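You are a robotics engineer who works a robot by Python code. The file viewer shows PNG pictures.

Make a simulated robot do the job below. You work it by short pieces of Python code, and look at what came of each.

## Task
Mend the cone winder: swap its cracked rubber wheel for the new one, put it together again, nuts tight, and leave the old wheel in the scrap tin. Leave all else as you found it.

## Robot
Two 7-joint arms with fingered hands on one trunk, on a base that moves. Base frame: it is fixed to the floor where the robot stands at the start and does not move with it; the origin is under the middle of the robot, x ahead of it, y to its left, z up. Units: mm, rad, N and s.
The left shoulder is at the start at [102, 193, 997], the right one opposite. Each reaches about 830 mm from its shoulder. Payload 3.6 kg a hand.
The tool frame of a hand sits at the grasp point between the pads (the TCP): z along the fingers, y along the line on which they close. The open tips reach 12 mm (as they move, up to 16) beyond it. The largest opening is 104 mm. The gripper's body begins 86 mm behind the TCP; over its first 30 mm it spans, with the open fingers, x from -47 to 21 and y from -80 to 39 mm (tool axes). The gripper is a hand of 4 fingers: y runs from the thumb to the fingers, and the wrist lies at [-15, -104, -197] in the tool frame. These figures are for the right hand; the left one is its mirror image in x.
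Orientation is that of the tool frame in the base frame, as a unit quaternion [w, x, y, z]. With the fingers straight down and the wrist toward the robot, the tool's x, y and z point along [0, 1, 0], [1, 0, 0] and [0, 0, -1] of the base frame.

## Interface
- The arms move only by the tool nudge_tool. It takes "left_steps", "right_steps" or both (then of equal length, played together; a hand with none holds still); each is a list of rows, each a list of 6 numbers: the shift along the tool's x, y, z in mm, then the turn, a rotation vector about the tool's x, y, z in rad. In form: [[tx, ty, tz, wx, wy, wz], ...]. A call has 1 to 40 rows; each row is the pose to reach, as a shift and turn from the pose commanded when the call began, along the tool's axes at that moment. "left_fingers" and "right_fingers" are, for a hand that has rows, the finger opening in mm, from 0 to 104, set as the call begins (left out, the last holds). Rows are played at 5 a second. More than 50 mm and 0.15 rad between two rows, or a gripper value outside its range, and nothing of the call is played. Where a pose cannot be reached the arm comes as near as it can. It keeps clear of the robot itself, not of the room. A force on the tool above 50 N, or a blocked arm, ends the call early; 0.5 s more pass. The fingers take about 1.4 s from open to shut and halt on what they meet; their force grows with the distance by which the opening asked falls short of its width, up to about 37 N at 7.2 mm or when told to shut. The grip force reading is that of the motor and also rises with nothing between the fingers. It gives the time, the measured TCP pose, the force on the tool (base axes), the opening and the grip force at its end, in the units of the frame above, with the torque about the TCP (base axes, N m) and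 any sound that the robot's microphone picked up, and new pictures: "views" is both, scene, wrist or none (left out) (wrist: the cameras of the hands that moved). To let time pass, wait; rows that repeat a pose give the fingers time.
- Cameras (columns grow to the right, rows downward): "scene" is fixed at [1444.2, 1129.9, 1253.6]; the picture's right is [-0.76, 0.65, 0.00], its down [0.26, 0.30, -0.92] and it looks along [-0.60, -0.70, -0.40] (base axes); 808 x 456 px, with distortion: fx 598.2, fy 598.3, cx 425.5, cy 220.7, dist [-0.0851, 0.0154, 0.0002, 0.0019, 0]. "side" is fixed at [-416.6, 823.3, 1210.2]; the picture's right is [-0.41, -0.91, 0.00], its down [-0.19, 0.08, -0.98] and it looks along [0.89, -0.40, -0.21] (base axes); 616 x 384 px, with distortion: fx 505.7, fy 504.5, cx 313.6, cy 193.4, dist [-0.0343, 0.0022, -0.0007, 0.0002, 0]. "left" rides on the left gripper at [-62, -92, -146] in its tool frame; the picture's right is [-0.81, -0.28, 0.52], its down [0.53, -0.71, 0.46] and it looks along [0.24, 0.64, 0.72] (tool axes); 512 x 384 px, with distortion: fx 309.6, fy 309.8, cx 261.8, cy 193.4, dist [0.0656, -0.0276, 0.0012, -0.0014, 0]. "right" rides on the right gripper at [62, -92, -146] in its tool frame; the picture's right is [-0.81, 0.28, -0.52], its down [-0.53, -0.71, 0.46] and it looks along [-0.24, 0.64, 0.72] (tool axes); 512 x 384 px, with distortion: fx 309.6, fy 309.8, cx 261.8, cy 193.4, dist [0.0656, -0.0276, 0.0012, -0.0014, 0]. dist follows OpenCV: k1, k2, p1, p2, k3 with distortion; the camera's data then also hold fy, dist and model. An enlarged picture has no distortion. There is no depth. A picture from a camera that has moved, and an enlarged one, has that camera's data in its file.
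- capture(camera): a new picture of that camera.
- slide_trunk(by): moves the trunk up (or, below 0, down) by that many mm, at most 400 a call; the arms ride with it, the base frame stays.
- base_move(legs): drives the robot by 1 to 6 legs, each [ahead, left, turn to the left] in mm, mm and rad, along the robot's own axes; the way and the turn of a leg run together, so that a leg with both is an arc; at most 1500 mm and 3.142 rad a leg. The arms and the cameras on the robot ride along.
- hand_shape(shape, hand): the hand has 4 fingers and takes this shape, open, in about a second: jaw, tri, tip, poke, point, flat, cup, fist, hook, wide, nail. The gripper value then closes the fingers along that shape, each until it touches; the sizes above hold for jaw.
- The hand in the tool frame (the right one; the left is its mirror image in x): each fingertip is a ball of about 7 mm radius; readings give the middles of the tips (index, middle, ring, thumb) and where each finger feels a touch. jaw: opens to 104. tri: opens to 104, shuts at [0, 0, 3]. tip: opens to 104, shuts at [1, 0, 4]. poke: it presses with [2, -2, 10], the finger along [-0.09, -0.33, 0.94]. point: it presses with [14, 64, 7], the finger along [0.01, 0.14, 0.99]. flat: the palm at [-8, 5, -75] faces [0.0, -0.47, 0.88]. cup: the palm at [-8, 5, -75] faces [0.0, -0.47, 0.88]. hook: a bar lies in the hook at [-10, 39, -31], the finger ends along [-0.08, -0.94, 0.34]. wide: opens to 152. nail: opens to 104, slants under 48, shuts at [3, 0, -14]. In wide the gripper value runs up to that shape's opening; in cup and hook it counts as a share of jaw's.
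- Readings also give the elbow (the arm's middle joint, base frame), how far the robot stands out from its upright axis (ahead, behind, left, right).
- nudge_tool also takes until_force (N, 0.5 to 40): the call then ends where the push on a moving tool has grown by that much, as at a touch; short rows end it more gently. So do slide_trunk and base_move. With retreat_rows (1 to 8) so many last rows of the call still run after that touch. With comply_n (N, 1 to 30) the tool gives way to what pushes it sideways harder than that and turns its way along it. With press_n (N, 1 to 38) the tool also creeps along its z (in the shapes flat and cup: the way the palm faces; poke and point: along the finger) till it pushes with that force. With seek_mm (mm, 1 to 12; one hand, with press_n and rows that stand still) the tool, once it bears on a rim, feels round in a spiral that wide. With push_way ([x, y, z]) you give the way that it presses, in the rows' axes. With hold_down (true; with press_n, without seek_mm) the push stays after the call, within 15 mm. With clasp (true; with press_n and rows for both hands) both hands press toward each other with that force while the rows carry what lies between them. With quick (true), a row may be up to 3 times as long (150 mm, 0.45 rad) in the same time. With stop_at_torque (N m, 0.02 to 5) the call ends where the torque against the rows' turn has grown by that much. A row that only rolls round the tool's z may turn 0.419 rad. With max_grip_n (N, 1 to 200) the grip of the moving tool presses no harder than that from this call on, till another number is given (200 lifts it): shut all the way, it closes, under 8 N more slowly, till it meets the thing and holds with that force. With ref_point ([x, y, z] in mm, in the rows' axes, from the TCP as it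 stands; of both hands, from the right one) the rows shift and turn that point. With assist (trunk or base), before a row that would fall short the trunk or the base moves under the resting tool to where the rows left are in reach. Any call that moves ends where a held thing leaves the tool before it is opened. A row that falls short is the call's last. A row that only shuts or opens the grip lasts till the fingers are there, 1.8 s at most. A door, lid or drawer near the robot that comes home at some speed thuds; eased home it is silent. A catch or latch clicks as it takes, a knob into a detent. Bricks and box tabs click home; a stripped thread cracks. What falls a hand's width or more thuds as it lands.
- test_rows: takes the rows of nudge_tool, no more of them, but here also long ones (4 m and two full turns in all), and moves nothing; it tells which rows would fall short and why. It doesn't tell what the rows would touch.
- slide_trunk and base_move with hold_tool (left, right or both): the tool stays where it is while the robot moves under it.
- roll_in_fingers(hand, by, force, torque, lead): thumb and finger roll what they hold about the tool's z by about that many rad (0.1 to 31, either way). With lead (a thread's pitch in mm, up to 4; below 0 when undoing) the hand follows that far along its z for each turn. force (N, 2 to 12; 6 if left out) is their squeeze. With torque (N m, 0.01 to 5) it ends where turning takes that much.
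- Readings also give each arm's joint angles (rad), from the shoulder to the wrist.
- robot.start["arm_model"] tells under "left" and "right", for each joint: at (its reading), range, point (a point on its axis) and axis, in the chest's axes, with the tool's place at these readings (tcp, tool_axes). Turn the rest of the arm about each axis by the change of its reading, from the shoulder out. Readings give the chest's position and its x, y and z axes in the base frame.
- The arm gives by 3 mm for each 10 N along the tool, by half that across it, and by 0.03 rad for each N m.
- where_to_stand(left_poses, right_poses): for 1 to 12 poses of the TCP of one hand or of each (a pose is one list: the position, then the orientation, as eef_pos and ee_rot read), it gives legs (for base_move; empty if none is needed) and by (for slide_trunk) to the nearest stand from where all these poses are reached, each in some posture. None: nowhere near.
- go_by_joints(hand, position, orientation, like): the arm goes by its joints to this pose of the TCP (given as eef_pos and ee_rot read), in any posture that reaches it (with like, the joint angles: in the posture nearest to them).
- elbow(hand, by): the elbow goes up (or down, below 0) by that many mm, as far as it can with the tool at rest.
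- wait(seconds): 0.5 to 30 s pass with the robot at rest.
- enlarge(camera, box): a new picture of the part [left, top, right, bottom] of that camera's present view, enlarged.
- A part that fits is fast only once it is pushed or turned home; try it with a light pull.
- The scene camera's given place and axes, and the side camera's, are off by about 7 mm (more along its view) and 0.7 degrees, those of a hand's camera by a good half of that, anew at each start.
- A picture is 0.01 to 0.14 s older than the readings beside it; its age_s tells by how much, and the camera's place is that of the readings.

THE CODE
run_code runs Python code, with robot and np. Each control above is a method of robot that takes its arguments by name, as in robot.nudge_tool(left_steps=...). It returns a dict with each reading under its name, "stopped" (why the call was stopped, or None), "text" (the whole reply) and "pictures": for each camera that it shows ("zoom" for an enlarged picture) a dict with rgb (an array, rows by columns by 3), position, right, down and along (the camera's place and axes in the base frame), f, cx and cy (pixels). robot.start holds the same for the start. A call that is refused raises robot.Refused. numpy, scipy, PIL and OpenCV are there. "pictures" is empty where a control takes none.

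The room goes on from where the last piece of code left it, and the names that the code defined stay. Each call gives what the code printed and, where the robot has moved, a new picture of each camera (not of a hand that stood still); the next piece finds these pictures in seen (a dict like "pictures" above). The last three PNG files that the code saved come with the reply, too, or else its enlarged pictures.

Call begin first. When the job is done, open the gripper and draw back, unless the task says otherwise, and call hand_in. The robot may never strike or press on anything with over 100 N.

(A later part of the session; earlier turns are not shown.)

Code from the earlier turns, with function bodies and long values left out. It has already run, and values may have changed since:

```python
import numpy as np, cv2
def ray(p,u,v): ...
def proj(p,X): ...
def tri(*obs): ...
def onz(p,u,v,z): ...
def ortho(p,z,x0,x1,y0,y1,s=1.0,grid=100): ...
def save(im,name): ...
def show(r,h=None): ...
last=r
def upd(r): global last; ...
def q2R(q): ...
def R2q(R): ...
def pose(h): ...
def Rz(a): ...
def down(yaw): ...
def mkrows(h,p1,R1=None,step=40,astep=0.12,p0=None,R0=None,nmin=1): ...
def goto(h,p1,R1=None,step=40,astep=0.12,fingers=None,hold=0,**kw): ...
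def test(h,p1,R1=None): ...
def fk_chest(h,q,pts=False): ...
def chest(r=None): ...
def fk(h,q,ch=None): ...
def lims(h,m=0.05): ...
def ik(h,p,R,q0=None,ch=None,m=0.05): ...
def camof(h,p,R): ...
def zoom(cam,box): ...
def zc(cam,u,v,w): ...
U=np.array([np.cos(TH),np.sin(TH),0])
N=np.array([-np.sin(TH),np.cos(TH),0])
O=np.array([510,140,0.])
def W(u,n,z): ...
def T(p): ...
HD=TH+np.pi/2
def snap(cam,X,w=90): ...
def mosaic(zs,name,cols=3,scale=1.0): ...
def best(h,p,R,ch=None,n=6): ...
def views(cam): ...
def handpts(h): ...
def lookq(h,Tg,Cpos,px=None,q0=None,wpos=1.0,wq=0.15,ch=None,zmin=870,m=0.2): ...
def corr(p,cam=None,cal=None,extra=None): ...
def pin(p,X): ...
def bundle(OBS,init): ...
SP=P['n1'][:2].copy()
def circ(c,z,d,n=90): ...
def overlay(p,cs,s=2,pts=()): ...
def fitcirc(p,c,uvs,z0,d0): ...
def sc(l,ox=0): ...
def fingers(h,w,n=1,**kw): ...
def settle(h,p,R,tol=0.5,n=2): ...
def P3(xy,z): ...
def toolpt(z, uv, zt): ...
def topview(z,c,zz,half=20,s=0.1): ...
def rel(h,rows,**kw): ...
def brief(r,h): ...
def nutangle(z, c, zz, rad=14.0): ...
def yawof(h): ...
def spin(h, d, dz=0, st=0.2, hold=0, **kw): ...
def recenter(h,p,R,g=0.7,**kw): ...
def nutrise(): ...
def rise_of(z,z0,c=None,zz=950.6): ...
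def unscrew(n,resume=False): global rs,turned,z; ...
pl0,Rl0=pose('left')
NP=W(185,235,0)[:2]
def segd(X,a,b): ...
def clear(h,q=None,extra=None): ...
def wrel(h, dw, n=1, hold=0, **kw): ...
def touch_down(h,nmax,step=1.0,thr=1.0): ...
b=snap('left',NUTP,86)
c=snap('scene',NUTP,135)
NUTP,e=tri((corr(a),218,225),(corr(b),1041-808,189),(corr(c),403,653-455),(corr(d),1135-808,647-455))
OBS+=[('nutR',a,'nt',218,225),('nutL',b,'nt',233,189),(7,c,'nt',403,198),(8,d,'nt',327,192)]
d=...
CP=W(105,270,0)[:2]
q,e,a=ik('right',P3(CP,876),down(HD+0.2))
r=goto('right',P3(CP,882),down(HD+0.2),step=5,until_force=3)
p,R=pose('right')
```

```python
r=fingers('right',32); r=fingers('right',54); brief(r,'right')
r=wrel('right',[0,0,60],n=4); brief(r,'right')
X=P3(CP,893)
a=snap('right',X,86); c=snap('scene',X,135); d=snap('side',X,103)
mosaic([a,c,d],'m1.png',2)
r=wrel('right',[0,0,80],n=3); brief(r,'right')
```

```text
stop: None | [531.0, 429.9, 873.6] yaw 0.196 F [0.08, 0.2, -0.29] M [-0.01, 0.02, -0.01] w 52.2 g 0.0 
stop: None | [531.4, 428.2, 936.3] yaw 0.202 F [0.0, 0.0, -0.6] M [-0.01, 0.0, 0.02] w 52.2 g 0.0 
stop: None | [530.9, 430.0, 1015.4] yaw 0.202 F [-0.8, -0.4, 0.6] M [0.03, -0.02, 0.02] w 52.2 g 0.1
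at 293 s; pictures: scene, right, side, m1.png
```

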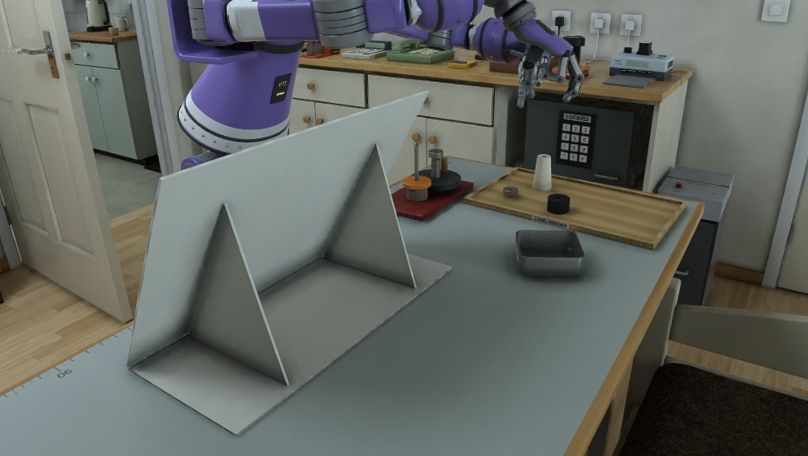

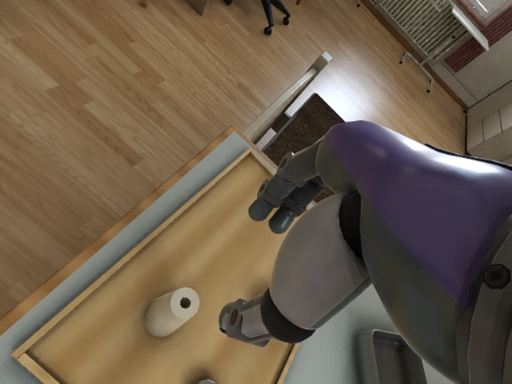

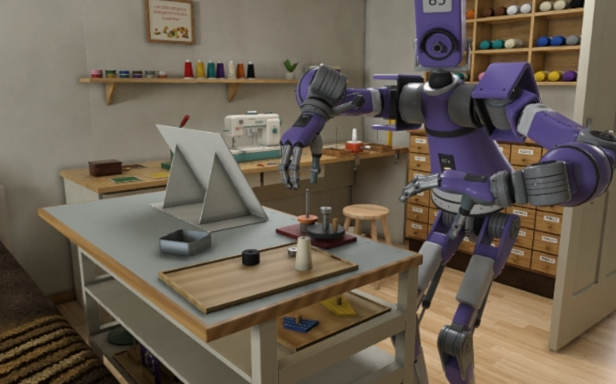

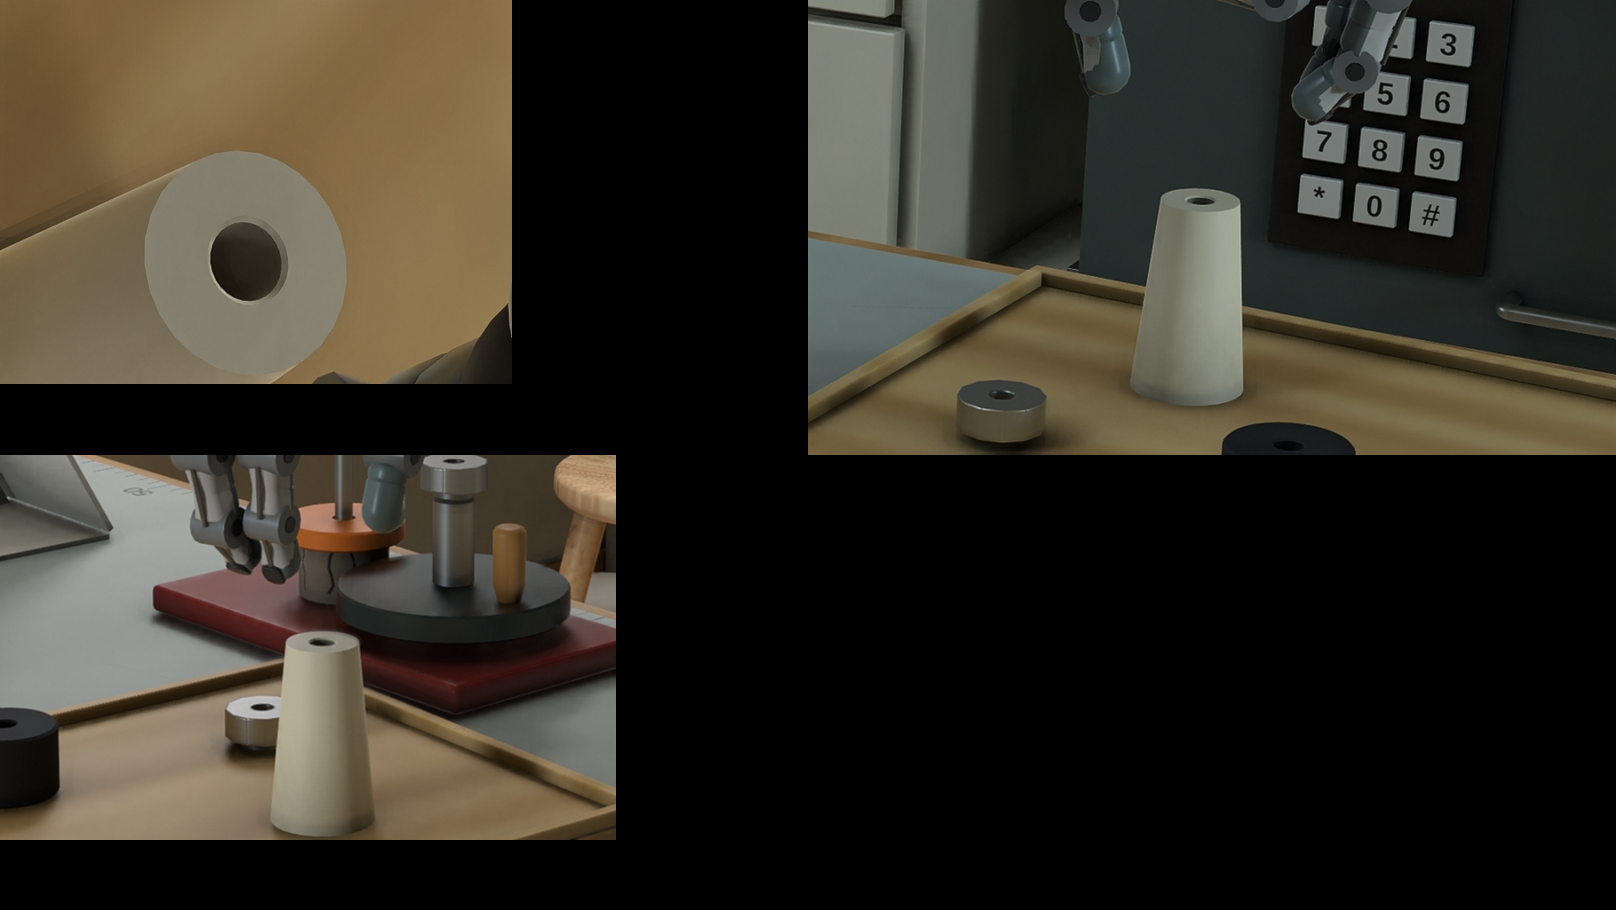

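```python
CONEP,e=tri((corr(a),248,260),(corr(c),1201-808,200),(corr(d),321,642-455)); print(CONEP,e)
OBS+=[('coneR',a,'ct',248,260),(7,c,'ct',393,200),(8,d,'ct',321,187)]
for yaw in (0,-0.2,-0.4,-0.7):
    for z in (868,975):
        print('L',yaw,z,best('left',P3(SP,z),down(HD+yaw)))
for Cp in (W(560,-120,1000),W(560,-60,1020),W(600,-100,1000)):
    q,p,R=lookq('right',P3(SP,905),Cp,px=(130,170),q0=[1.6,1.2,-1.2,2.1,1.5,-0.9,0.0],m=0.15); print(clear('right',q), T(p+handpts('right')@R.T).round()[[0,1,5,6]].tolist())
```

```text
[532.9 429.3 891.5] [1.0, 0.9, 0.3]
L 0 868 m0.3 q[ 1.6   0.04 -1.38  1.68  0.45 -1.71  1.41] elb[   3.  -49. 1020.]
L 0 975 m0.3 q[ 2.01  0.05 -1.46  1.73  0.87 -1.71  1.57] elb[  -2.  -17. 1142.]
L -0.2 868 m0.3 q[ 1.37  0.03 -1.13  1.73  0.28 -1.68  1.  ] elb[  5. -83. 966.]
L -0.2 975 m0.3 q[ 1.85  0.08 -1.3   1.77  0.75 -1.71  1.27] elb[ -13.  -23. 1095.]
L -0.4 868 m0.3 q[ 1.35  0.07 -1.09  1.75  0.36 -1.57  0.8 ] elb[ -8. -86. 961.]
L -0.4 975 m0.3 q[ 1.68  0.08 -1.11  1.8   0.66 -1.71  0.94] elb[ -12.  -36. 1048.]
L -0.7 868 m0.3 q[ 1.37  0.13 -1.06  1.74  0.55 -1.42  0.5 ] elb[-28. -83. 966.]
L -0.7 975 m0.3 q[ 1.67  0.14 -1.08  1.78  0.81 -1.54  0.64] elb[ -33.  -37. 1049.]
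q [ 2.62  1.95 -2.42  2.    2.64 -0.51 -1.19] tcpT [498.  30. 931.] z [-0.62  0.16 -0.77] y [-0.53  0.63  0.56] camT [ 559. -124. 1010.] err 0.008 elbowT [ 675. -388. 1089.] wristT [ 650. -108. 1019.] zmin 870.0
Traceback (most recent call last):
  File "code51", line 7, in <module>
    q,p,R=lookq('right',P3(SP,905),Cp,px=(130,170),q0=[1.6,1.2,-1.2,2.1,1.5,-0.9,0.0],m=0.15); print(clear('right',q), T(p+handpts('right')@R.T).round()[[0,1,5,6]].tolist())
                                                                                                                       ~^^^^^^^^^^^^^^^^^^^^^^^^
  File "code17", line 5, in T
    def T(p): d=np.array(p)-O; return np.array([d@U,d@N,d[2]]).round(1)
                                      ~~~~~~~~^^^^^^^^^^^^^^^^
ValueError: setting an array element with a sequence. The requested array has an inhomogeneous shape after 1 dimensions. The detected shape was (3,) + inhomogeneous part.
at 293 s; pictures: none, as the robot has not moved
```

```python
def T(p):
    d=np.array(p)-O; return np.stack([d@U,d@N,d[...,2]],-1).round(1)
r=goto('right',W(420,40,1040),down(HD+0.4),step=35); brief(r,'right')
q,p,R=lookq('right',P3(SP,905),W(570,-130,1020),px=(140,170),m=0.15,zmin=885); print(clear('right',q), T(p+handpts('right')@R.T).round()[[0,1,5,6]].tolist())
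print(test('right',p,R))
```

```text
stop: None | [899.1, 303.0, 1039.4] yaw 0.395 F [0.0, 0.0, 0.1] M [-0.01, 0.01, -0.03] w 52.2 g 0.0 
q [ 2.8   2.08 -2.42  2.01  2.28 -0.69 -0.88] tcpT [507.  16. 944.] z [-0.59  0.14 -0.79] y [-0.57  0.63  0.54] camT [ 568. -134. 1028.] err 0.007 elbowT [ 660. -406. 1056.] wristT [ 659. -117. 1040.] zmin 885.0
({'board': [481, 220, 144, 274], 'spindle': [453, 364, 248, 341], 'crank': [493, 433, 320, 405]}, 'elbowT', array([ 660., -406., 1056.])) [[562.0, -6.0, 885.0], [511.0, 103.0, 961.0], [507.0, -46.0, 906.0], [456.0, 63.0, 982.0]]
every row is in reach
right fingertips at the last pose, as now bent (base frame): [[961.0, 325.0, 961.0], [970.0, 338.0, 956.0], [1039.0, 317.0, 977.0], [1006.0, 288.0, 922.0]]
at 296 s; pictures: scene, right, side
```

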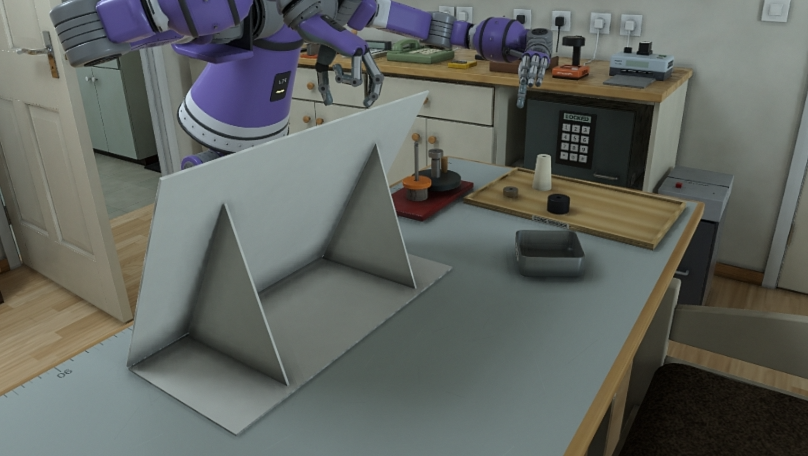

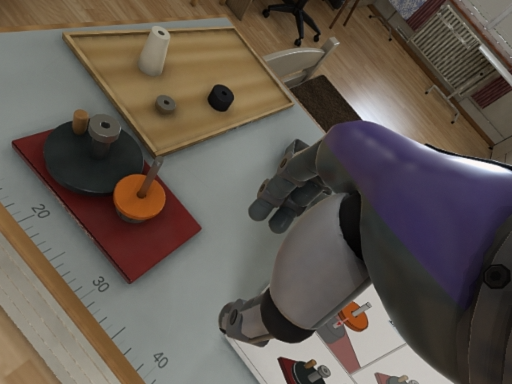

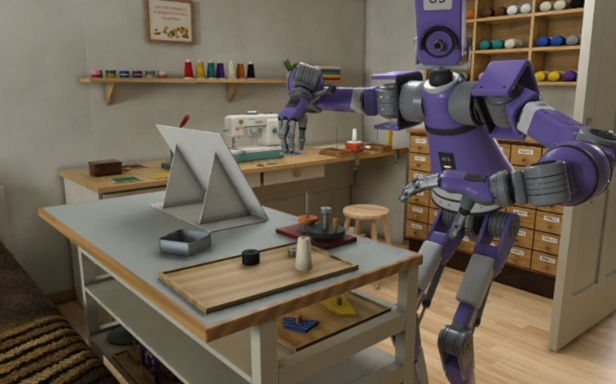

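```python
pRobs,RRobs=p.copy(),R.copy()
r=goto('right',pRobs,RRobs,step=30); brief(r,'right'); print(clear('right'),last['right_joint angles'])
r=upd(robot.hand_shape(shape='tri',hand='left'))
YL=HD-0.3
print(test('left',W(60,90,1030),down(HD-0.5)))
r=goto('left',W(60,90,1030),down(HD-0.5),fingers=72); brief(r,'left')
r=goto('left',P3(SP,990),down(YL)); r=recenter('left',P3(SP,990),down(YL)); brief(r,'left'); print(clear('left'),r['left_fingertips'],r['left_joint angles'])
a=snap('left',P3(SP,930),110); b=snap('right',P3(SP,990),150)
mosaic([overlay(a,[(SP,944,6),(SP,869,53)],1),b],'m1.png',2)
```

```text
stop: None | [988.8, 309.8, 942.8] yaw 0.433 F [-0.5, -0.5, -0.2] M [0.0, -0.03, 0.04] w 52.2 g 0.1 
({'board': [484, 218, 141, 271], 'spindle': [457, 362, 246, 339], 'crank': [498, 431, 318, 403]}, 'elbowT', array([ 681., -389., 1127.])) [2.292, 1.901, -2.133, 2.014, 2.779, -0.522, -1.283]
every row is in reach
left fingertips at the last pose, as now bent (base frame): [[559.0, 300.0, 1026.0], [542.0, 304.0, 1025.0], [514.0, 241.0, 1080.0], [528.0, 187.0, 1027.0]]
stop: None | [539.3, 244.1, 1028.4] yaw -0.497 F [0.5, -0.9, 0.2] M [-0.01, -0.01, 0.0] w 72.9 g 0.0 
stop: None | [768.7, 320.6, 992.0] yaw -0.305 F [0.0, 0.2, -0.7] M [0.0, -0.01, 0.04] w 72.9 g 0.0 
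({'board': [517, 290, 196, 271], 'spindle': [339, 204, 94, 203], 'crank': [305, 228, 141, 253]}, 'elbowT', array([ -30.,  -19., 1137.])) [[-8.7, 43.6, 3.6], [9.0, 42.4, 4.7], [24.6, -7.3, -54.8], [-0.1, -44.5, 3.7]] [1.983, 0.14, -1.388, 1.785, 0.897, -1.562, 1.251]
at 304 s; pictures: scene, right, left, side, m1.png
```

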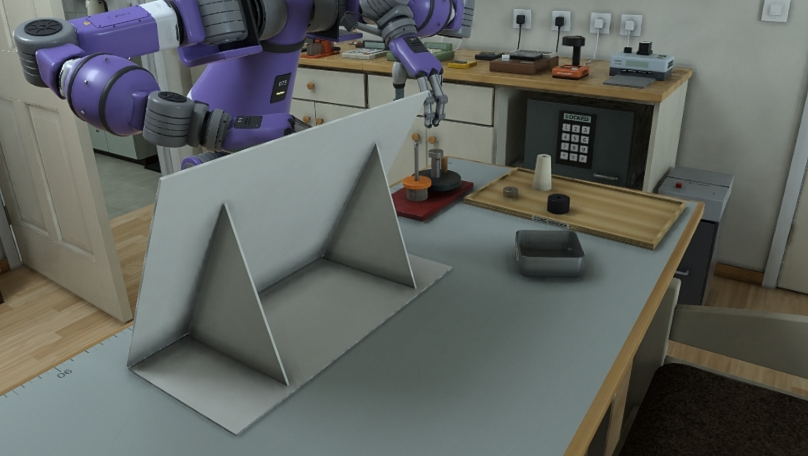

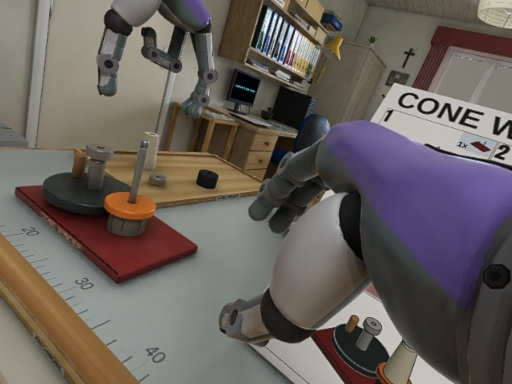

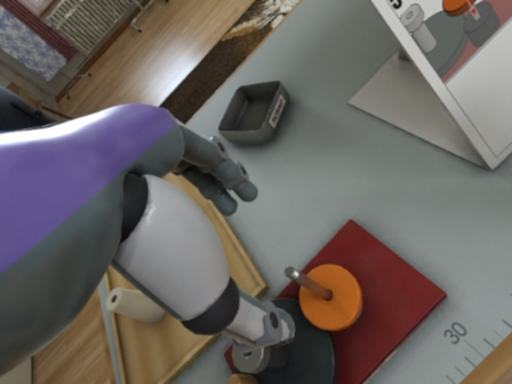

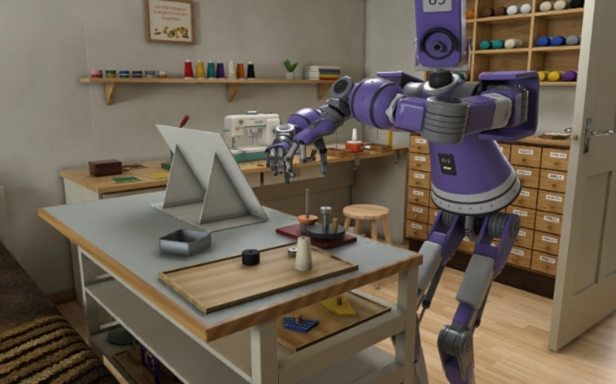

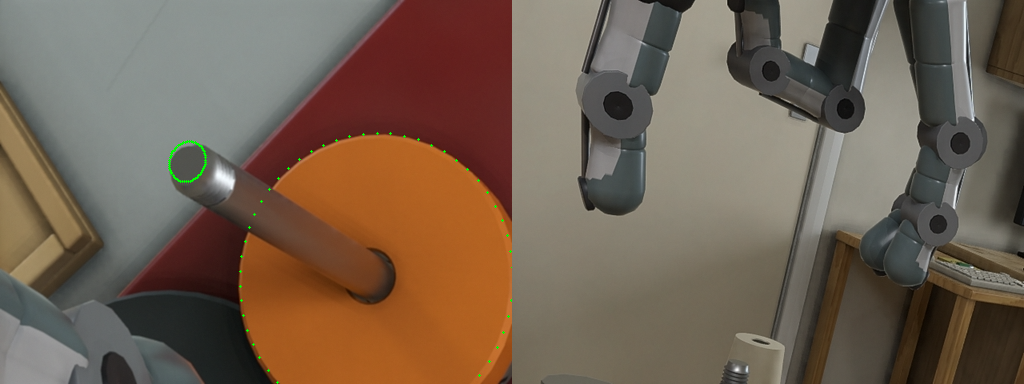

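```python
r=goto('left',P3(SP,895),down(YL),step=10,until_force=3.5); brief(r,'left')
r=recenter('left',P3(SP,895),down(YL),g=0.6); brief(r,'left'); print(clear('left'))
p,R=pose('left')
b=snap('right',P3(SP,945),150); c=snap('scene',P3(SP,945),135)
pts=[p+R@[0,0,-k] for k in (60,70,80,90)]
mosaic([overlay(b,[],2,pts),overlay(c,[],1,pts)],'m1.png',2)
```

```text
stop: None | [768.0, 319.6, 892.9] yaw -0.305 F [0.1, -0.3, 0.7] M [0.0, 0.04, 0.0] w 72.9 g 0.1 
stop: None | [767.1, 319.1, 894.9] yaw -0.295 F [0.1, 0.4, 0.1] M [-0.02, 0.03, 0.0] w 72.9 g 0.0 
({'board': [510, 253, 170, 229], 'spindle': [321, 120, 0, 127], 'crank': [279, 146, 57, 178]}, 'elbowT', array([ -32.,  -28., 1084.]))
at 309 s; pictures: scene, left, side
```

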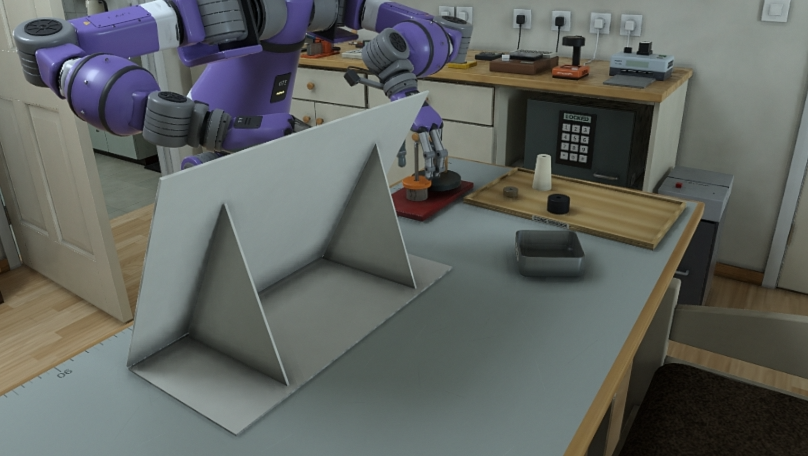

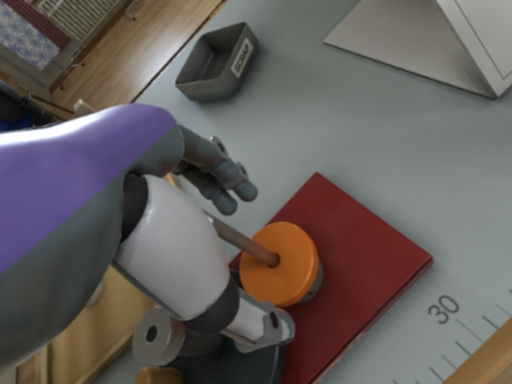

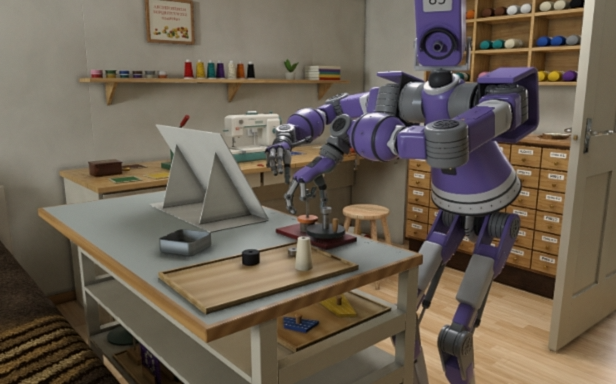

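```python
save(overlay(b,[],2,pts),'m1.png'); save(overlay(c,[],1,pts),'m2.png')
```

```text
at 309 s; pictures: m1.png, m2.png
```

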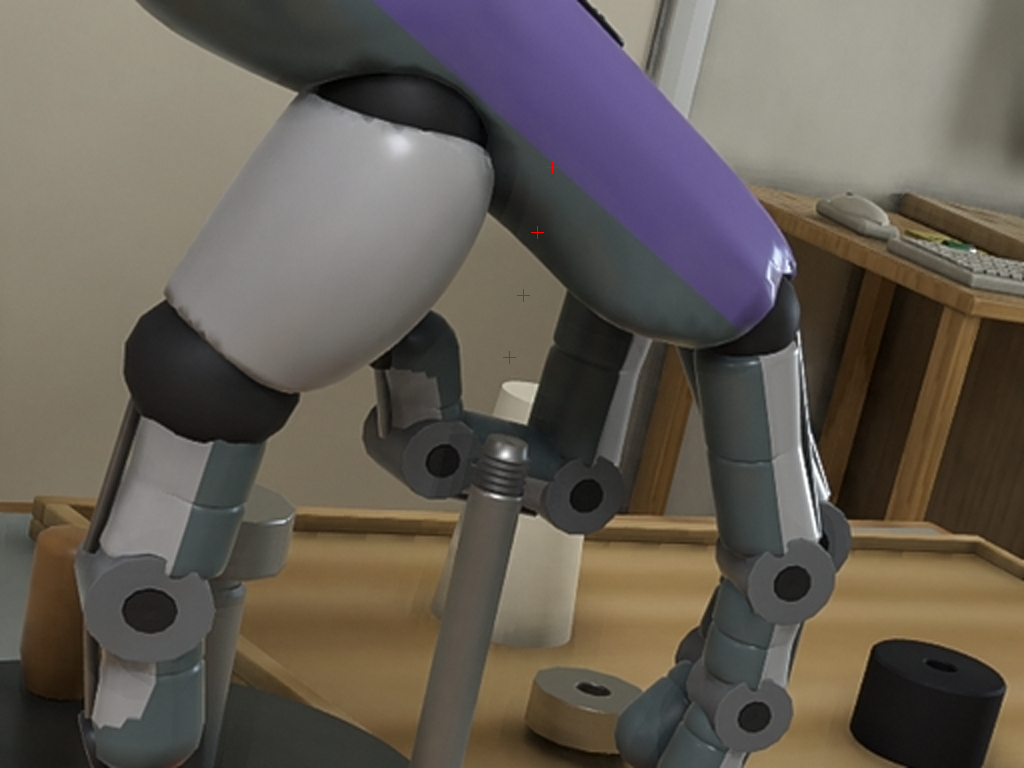

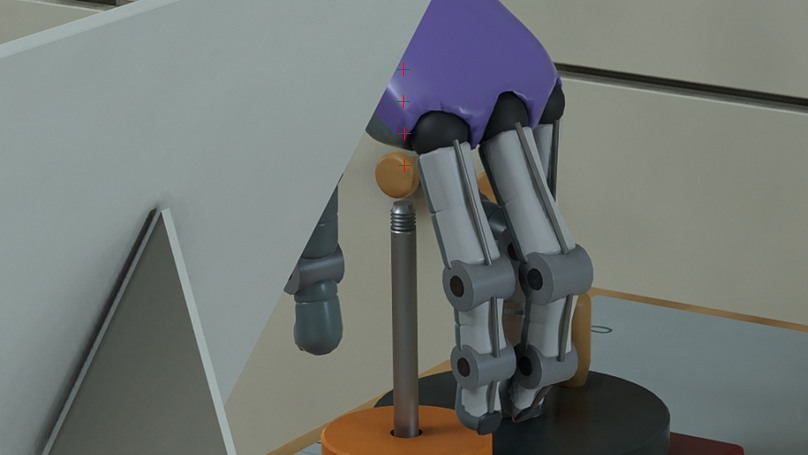

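```python
r=goto('left',P3(SP,875),down(YL),step=4,until_force=3,fingers=68); brief(r,'left')
r=recenter('left',P3(SP,875),down(YL),g=0.6); brief(r,'left')
print(touch_down('left',5,thr=0.8))
p,R=pose('left')
b=snap('right',P3(SP,905),170); c=snap('scene',P3(SP,890),135); b2=snap('right',P3(SP,865),100)
save(overlay(b,[],2),'m1.png'); mosaic([c,b2],'m2.png',2)
```

```text
stop: None | [770.5, 320.1, 874.7] yaw -0.303 F [-0.2, -0.3, -0.6] M [-0.04, -0.02, 0.01] w 69.4 g 0.1 
stop: None | [768.0, 322.6, 874.2] yaw -0.303 F [0.0, 0.2, 1.0] M [0.03, -0.01, 0.01] w 69.4 g 0.0 
stop: None | [768.4, 322.2, 872.2] yaw -0.303 F [-0.01, 0.0, -0.02] M [-0.03, 0.0, 0.02] w 69.4 g 0.0 
stop: None | [769.1, 322.6, 871.4] yaw -0.303 F [-0.08, -0.35, -0.21] M [-0.01, 0.01, -0.02] w 69.4 g 0.0 
stop: None | [768.7, 323.4, 869.9] yaw -0.305 F [0.02, 0.04, -0.25] M [0.03, -0.02, -0.02] w 69.4 g 0.0 
stop: None | [769.9, 322.6, 870.4] yaw -0.303 F [0.05, -0.13, -0.04] M [-0.02, 0.01, -0.02] w 69.4 g 0.2 
stop: None | [768.2, 321.6, 869.4] yaw -0.303 F [0.06, -0.19, -0.34] M [0.01, -0.02, 0.0] w 69.4 g 0.1 
False
at 316 s; pictures: scene, left, side, m1.png, m2.png
```

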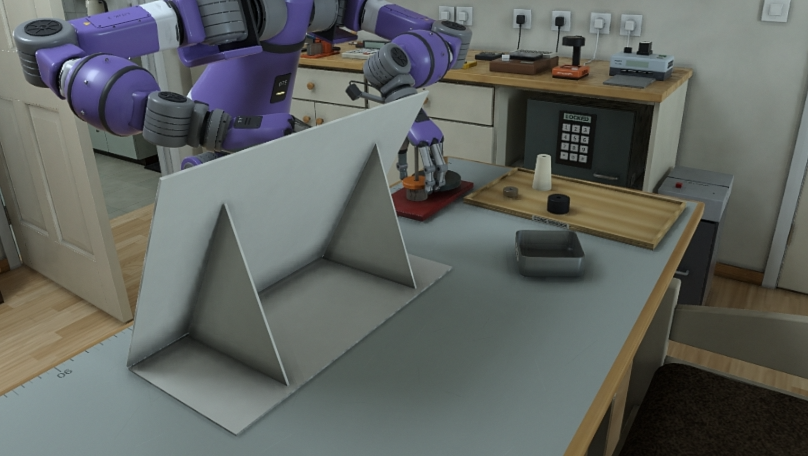

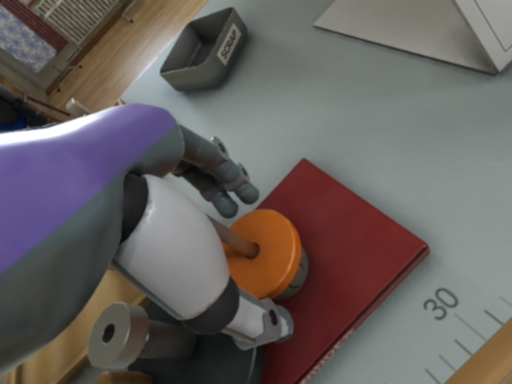

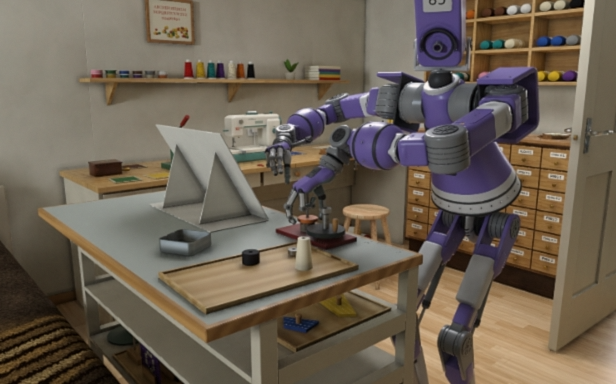

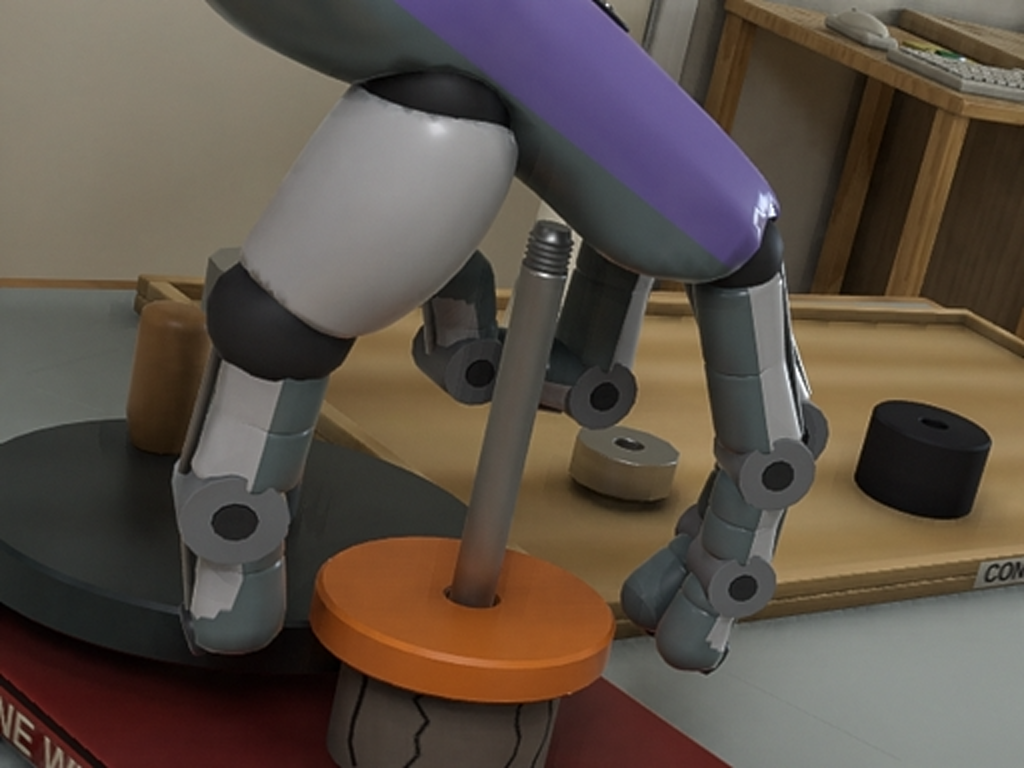

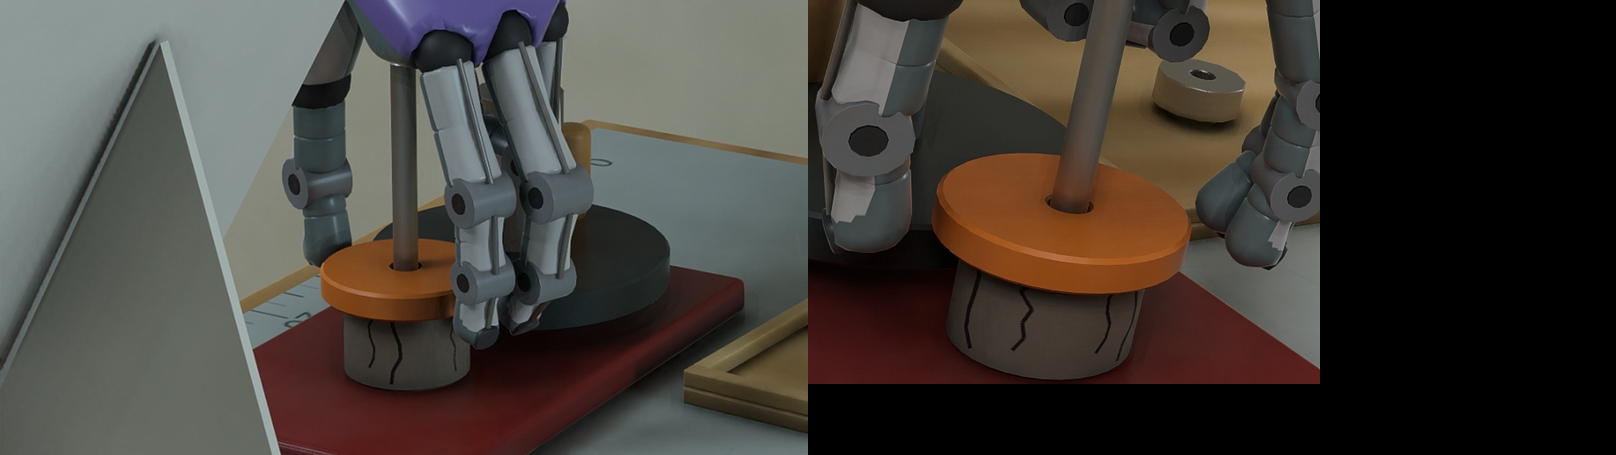

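```python
r=wrel('left',[0.1,-1.5,-0.5],hold=4); brief(r,'left')
r=fingers('left',0,n=4,max_grip_n=14); brief(r,'left'); print(r['left_fingertips'],r['left_touch'])
r=upd(robot.wait(seconds=1)); brief(r,'left'); print(r['left_fingertips'],r['left_touch'])
b=snap('right',P3(SP,905),170); c=snap('scene',P3(SP,890),135); b2=snap('right',P3(SP,865),100)
mosaic([b,b2,c],'m2.png',2)
```

```text
stop: None | [769.0, 321.2, 868.2] yaw -0.303 F [0.0, -0.04, 0.06] M [-0.01, -0.03, -0.02] w 69.4 g 0.1 
stop: None | [768.9, 321.4, 868.1] yaw -0.303 F [-0.04, 0.37, -0.01] M [0.01, -0.02, -0.01] w 44.8 g 13.9 
[[-8.8, 28.0, 3.6], [9.3, 27.7, 4.0], [25.4, -6.4, -62.8], [-1.4, -33.1, 3.4]] [[-6.9, 24.7, 3.9], [9.8, 23.9, 4.2], None, [0.1, -28.8, 3.1]]
stop: None | [769.1, 321.4, 868.1] yaw -0.303 F [0.07, 0.5, -0.09] M [0.01, 0.01, 0.03] w 44.7 g 13.7 
[[-8.8, 28.0, 3.6], [9.3, 27.7, 4.0], [25.5, -5.4, -65.4], [-0.5, -32.9, 3.4]] [[-6.6, 23.4, 4.5], [8.7, 23.8, 4.8], None, [-0.4, -28.7, 3.4]]
at 320 s; pictures: scene, left, side, m2.png
```

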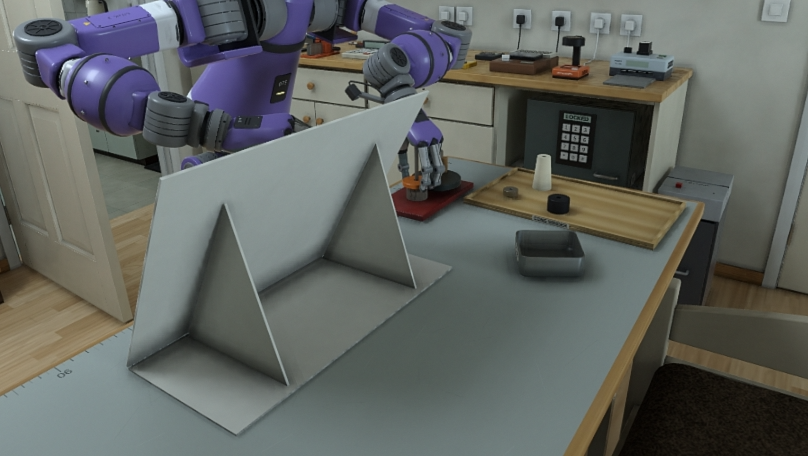

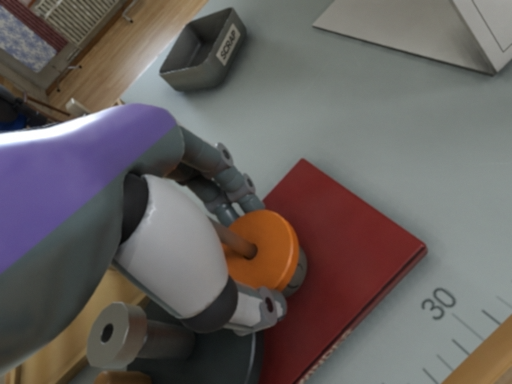

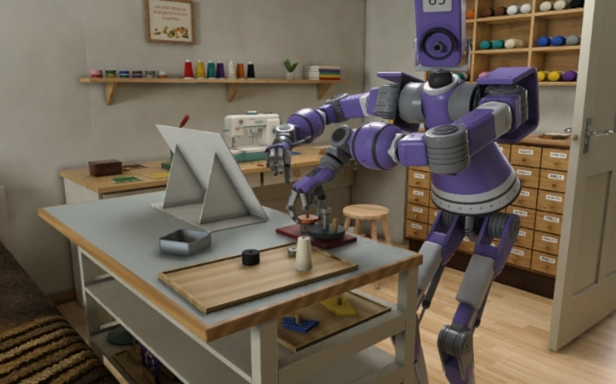

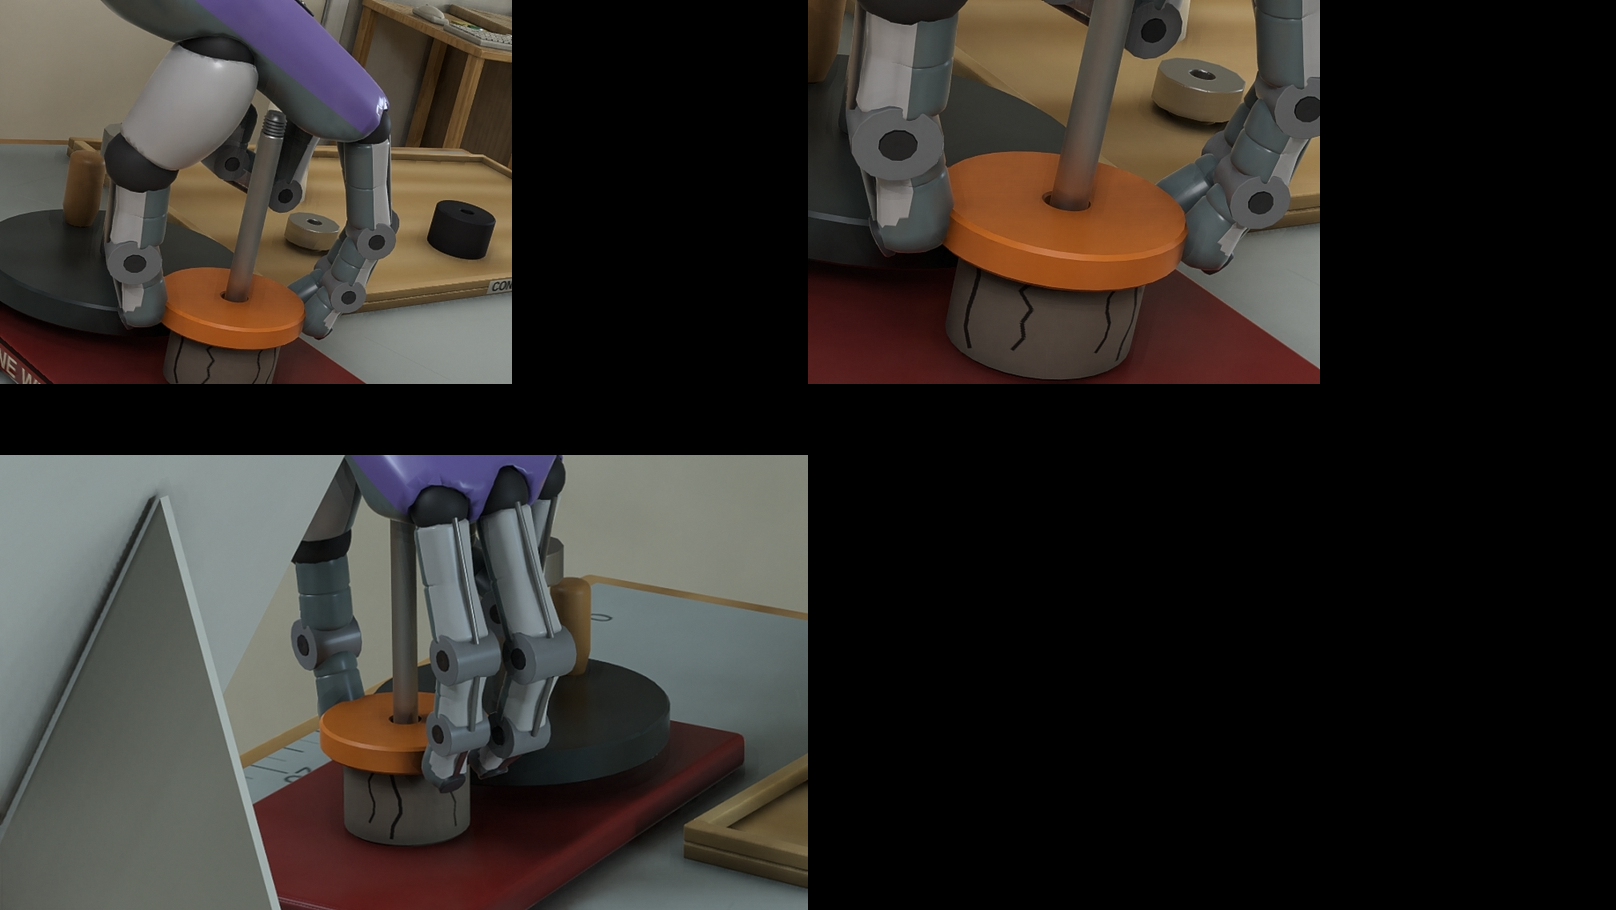

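```python
DISKREF=snap('left',P3(SP,866),130)
for d in (6,14):
    r=wrel('left',[0,0,d],n=int(np.ceil(d/3)),hold=3,until_force=5); brief(r,'left')
    if r['stopped']: break
b=snap('right',P3(SP,885),100)
if not r['stopped']:
  for d in (25,25,15,15):
    r=wrel('left',[0,0,d],n=int(np.ceil(d/5)),hold=3,until_force=5); brief(r,'left')
    if r['stopped']: break
p,R=pose('left'); print(r['left_fingertips'],r['left_touch'])
b2=snap('right',p,100); c=snap('scene',P3(SP,915),135); a=snap('left',p-[0,0,2],130)
mosaic([b,b2,DISKREF,a],'m1.png',2); save(c['rgb'],'m2.png')
```

```text
stop: None | [770.3, 320.5, 873.5] yaw -0.303 F [0.03, 3.47, -1.58] M [0.04, 0.03, -0.02] w 44.3 g 13.8 
stop: None | [768.6, 321.2, 887.4] yaw -0.303 F [0.58, 0.58, -0.12] M [-0.02, 0.02, -0.01] w 44.3 g 13.5 
stop: None | [769.7, 321.5, 912.5] yaw -0.303 F [-0.2, 3.82, -1.41] M [0.06, 0.0, 0.03] w 44.3 g 13.9 
stop: None | [769.7, 321.3, 938.7] yaw -0.305 F [0.11, 4.25, -1.48] M [0.02, -0.01, 0.02] w 44.3 g 13.5 
stop: None | [767.6, 319.4, 953.7] yaw -0.305 F [0.0, 0.31, -0.08] M [0.01, 0.03, -0.01] w 44.2 g 14.4 
stop: None | [769.4, 319.7, 967.2] yaw -0.303 F [-0.17, -0.21, 0.07] M [0.0, -0.01, -0.01] w 44.6 g 13.9 
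[[-7.9, 29.0, 3.2], [8.4, 27.5, 3.8], [25.5, -5.4, -65.4], [-1.5, -33.1, 2.3]] [[-5.3, 23.2, 3.6], [7.8, 22.6, 4.1], None, [0.0, -27.9, 3.0]]
at 330 s; pictures: scene, left, side, m1.png, m2.png
```

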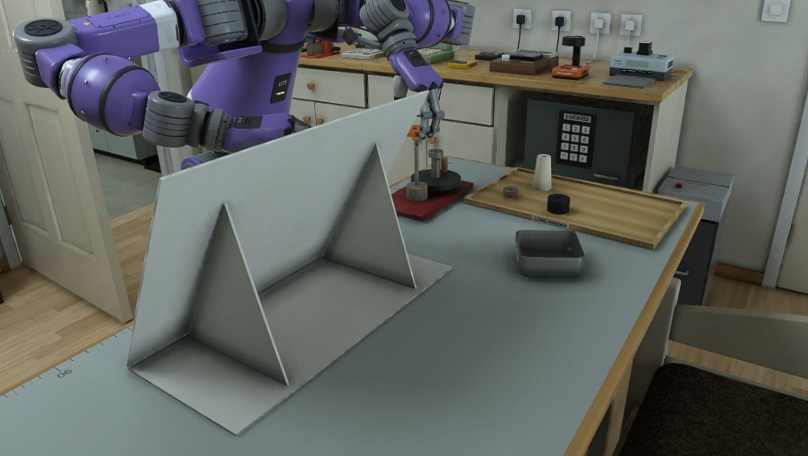

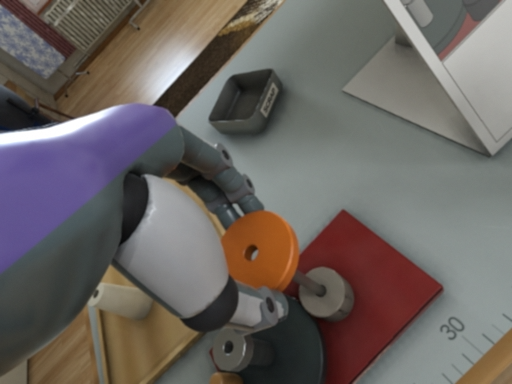

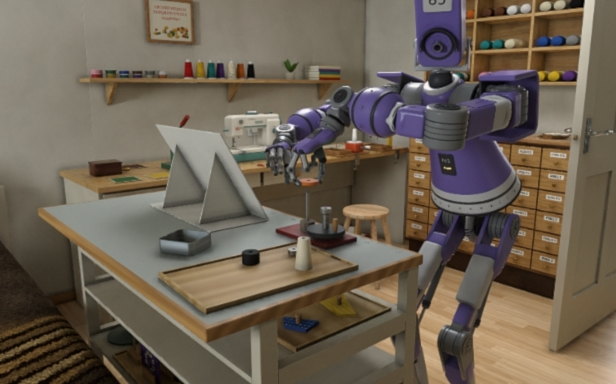

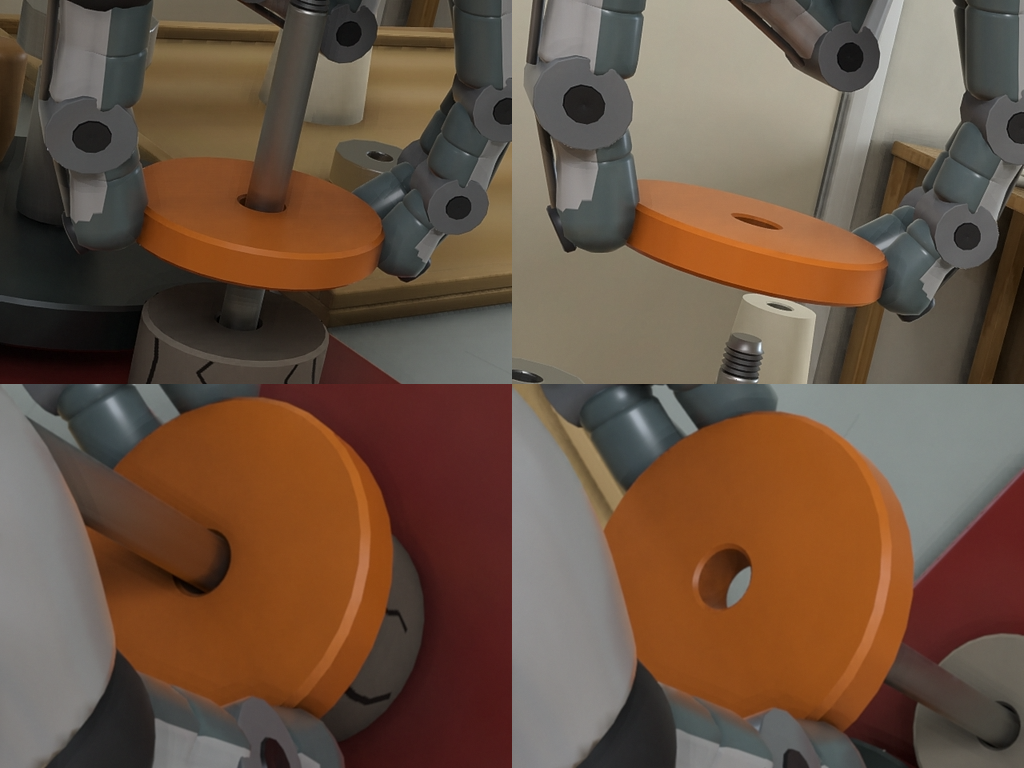

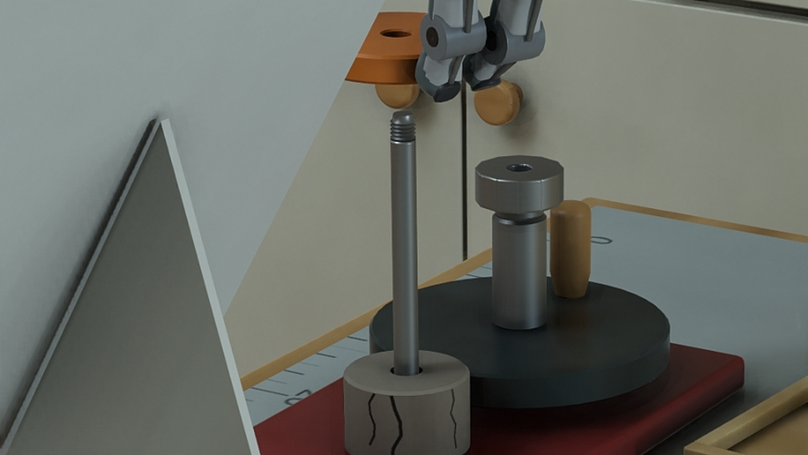

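```python
DISKPOSE=pose('left')
TIN=np.array([765,632,845.])
ta=snap('left',TIN,110); tc=snap('scene',TIN,135); td=snap('side',TIN,103)
mosaic([ta,tc,td],'m1.png',2)
r=wrel('left',[0,0,30],n=3)
r=goto('left',W(110,110,1000),down(HD-0.6),step=25); brief(r,'left')
print(test('left',W(60,125,950),Rl0))
r=goto('left',W(60,125,950),Rl0,step=20,astep=0.08); brief(r,'left'); print(r['left_fingertips'],r['left_touch'])
```

```text
stop: None | [580.5, 280.5, 999.1] yaw -0.598 F [-0.6, 0.0, -0.3] M [-0.05, -0.02, 0.02] w 43.6 g 14.0 
every row is in reach
left fingertips at the last pose, as now bent (base frame): [[554.0, 284.0, 964.0], [544.0, 298.0, 962.0], [476.0, 273.0, 992.0], [515.0, 256.0, 927.0]]
stop: None | [529.6, 273.5, 947.3] yaw -1.060 F [0.4, 0.6, -0.2] M [-0.04, -0.02, 0.02] w 43.8 g 14.0 
[[-8.6, 27.3, 3.9], [8.4, 27.5, 3.8], [25.5, -5.4, -65.4], [0.0, -33.0, 2.5]] [[-7.1, 22.7, 3.9], [8.0, 24.0, 3.7], None, [-0.2, -27.6, 4.2]]
at 335 s; pictures: scene, left, side, m1.png
```

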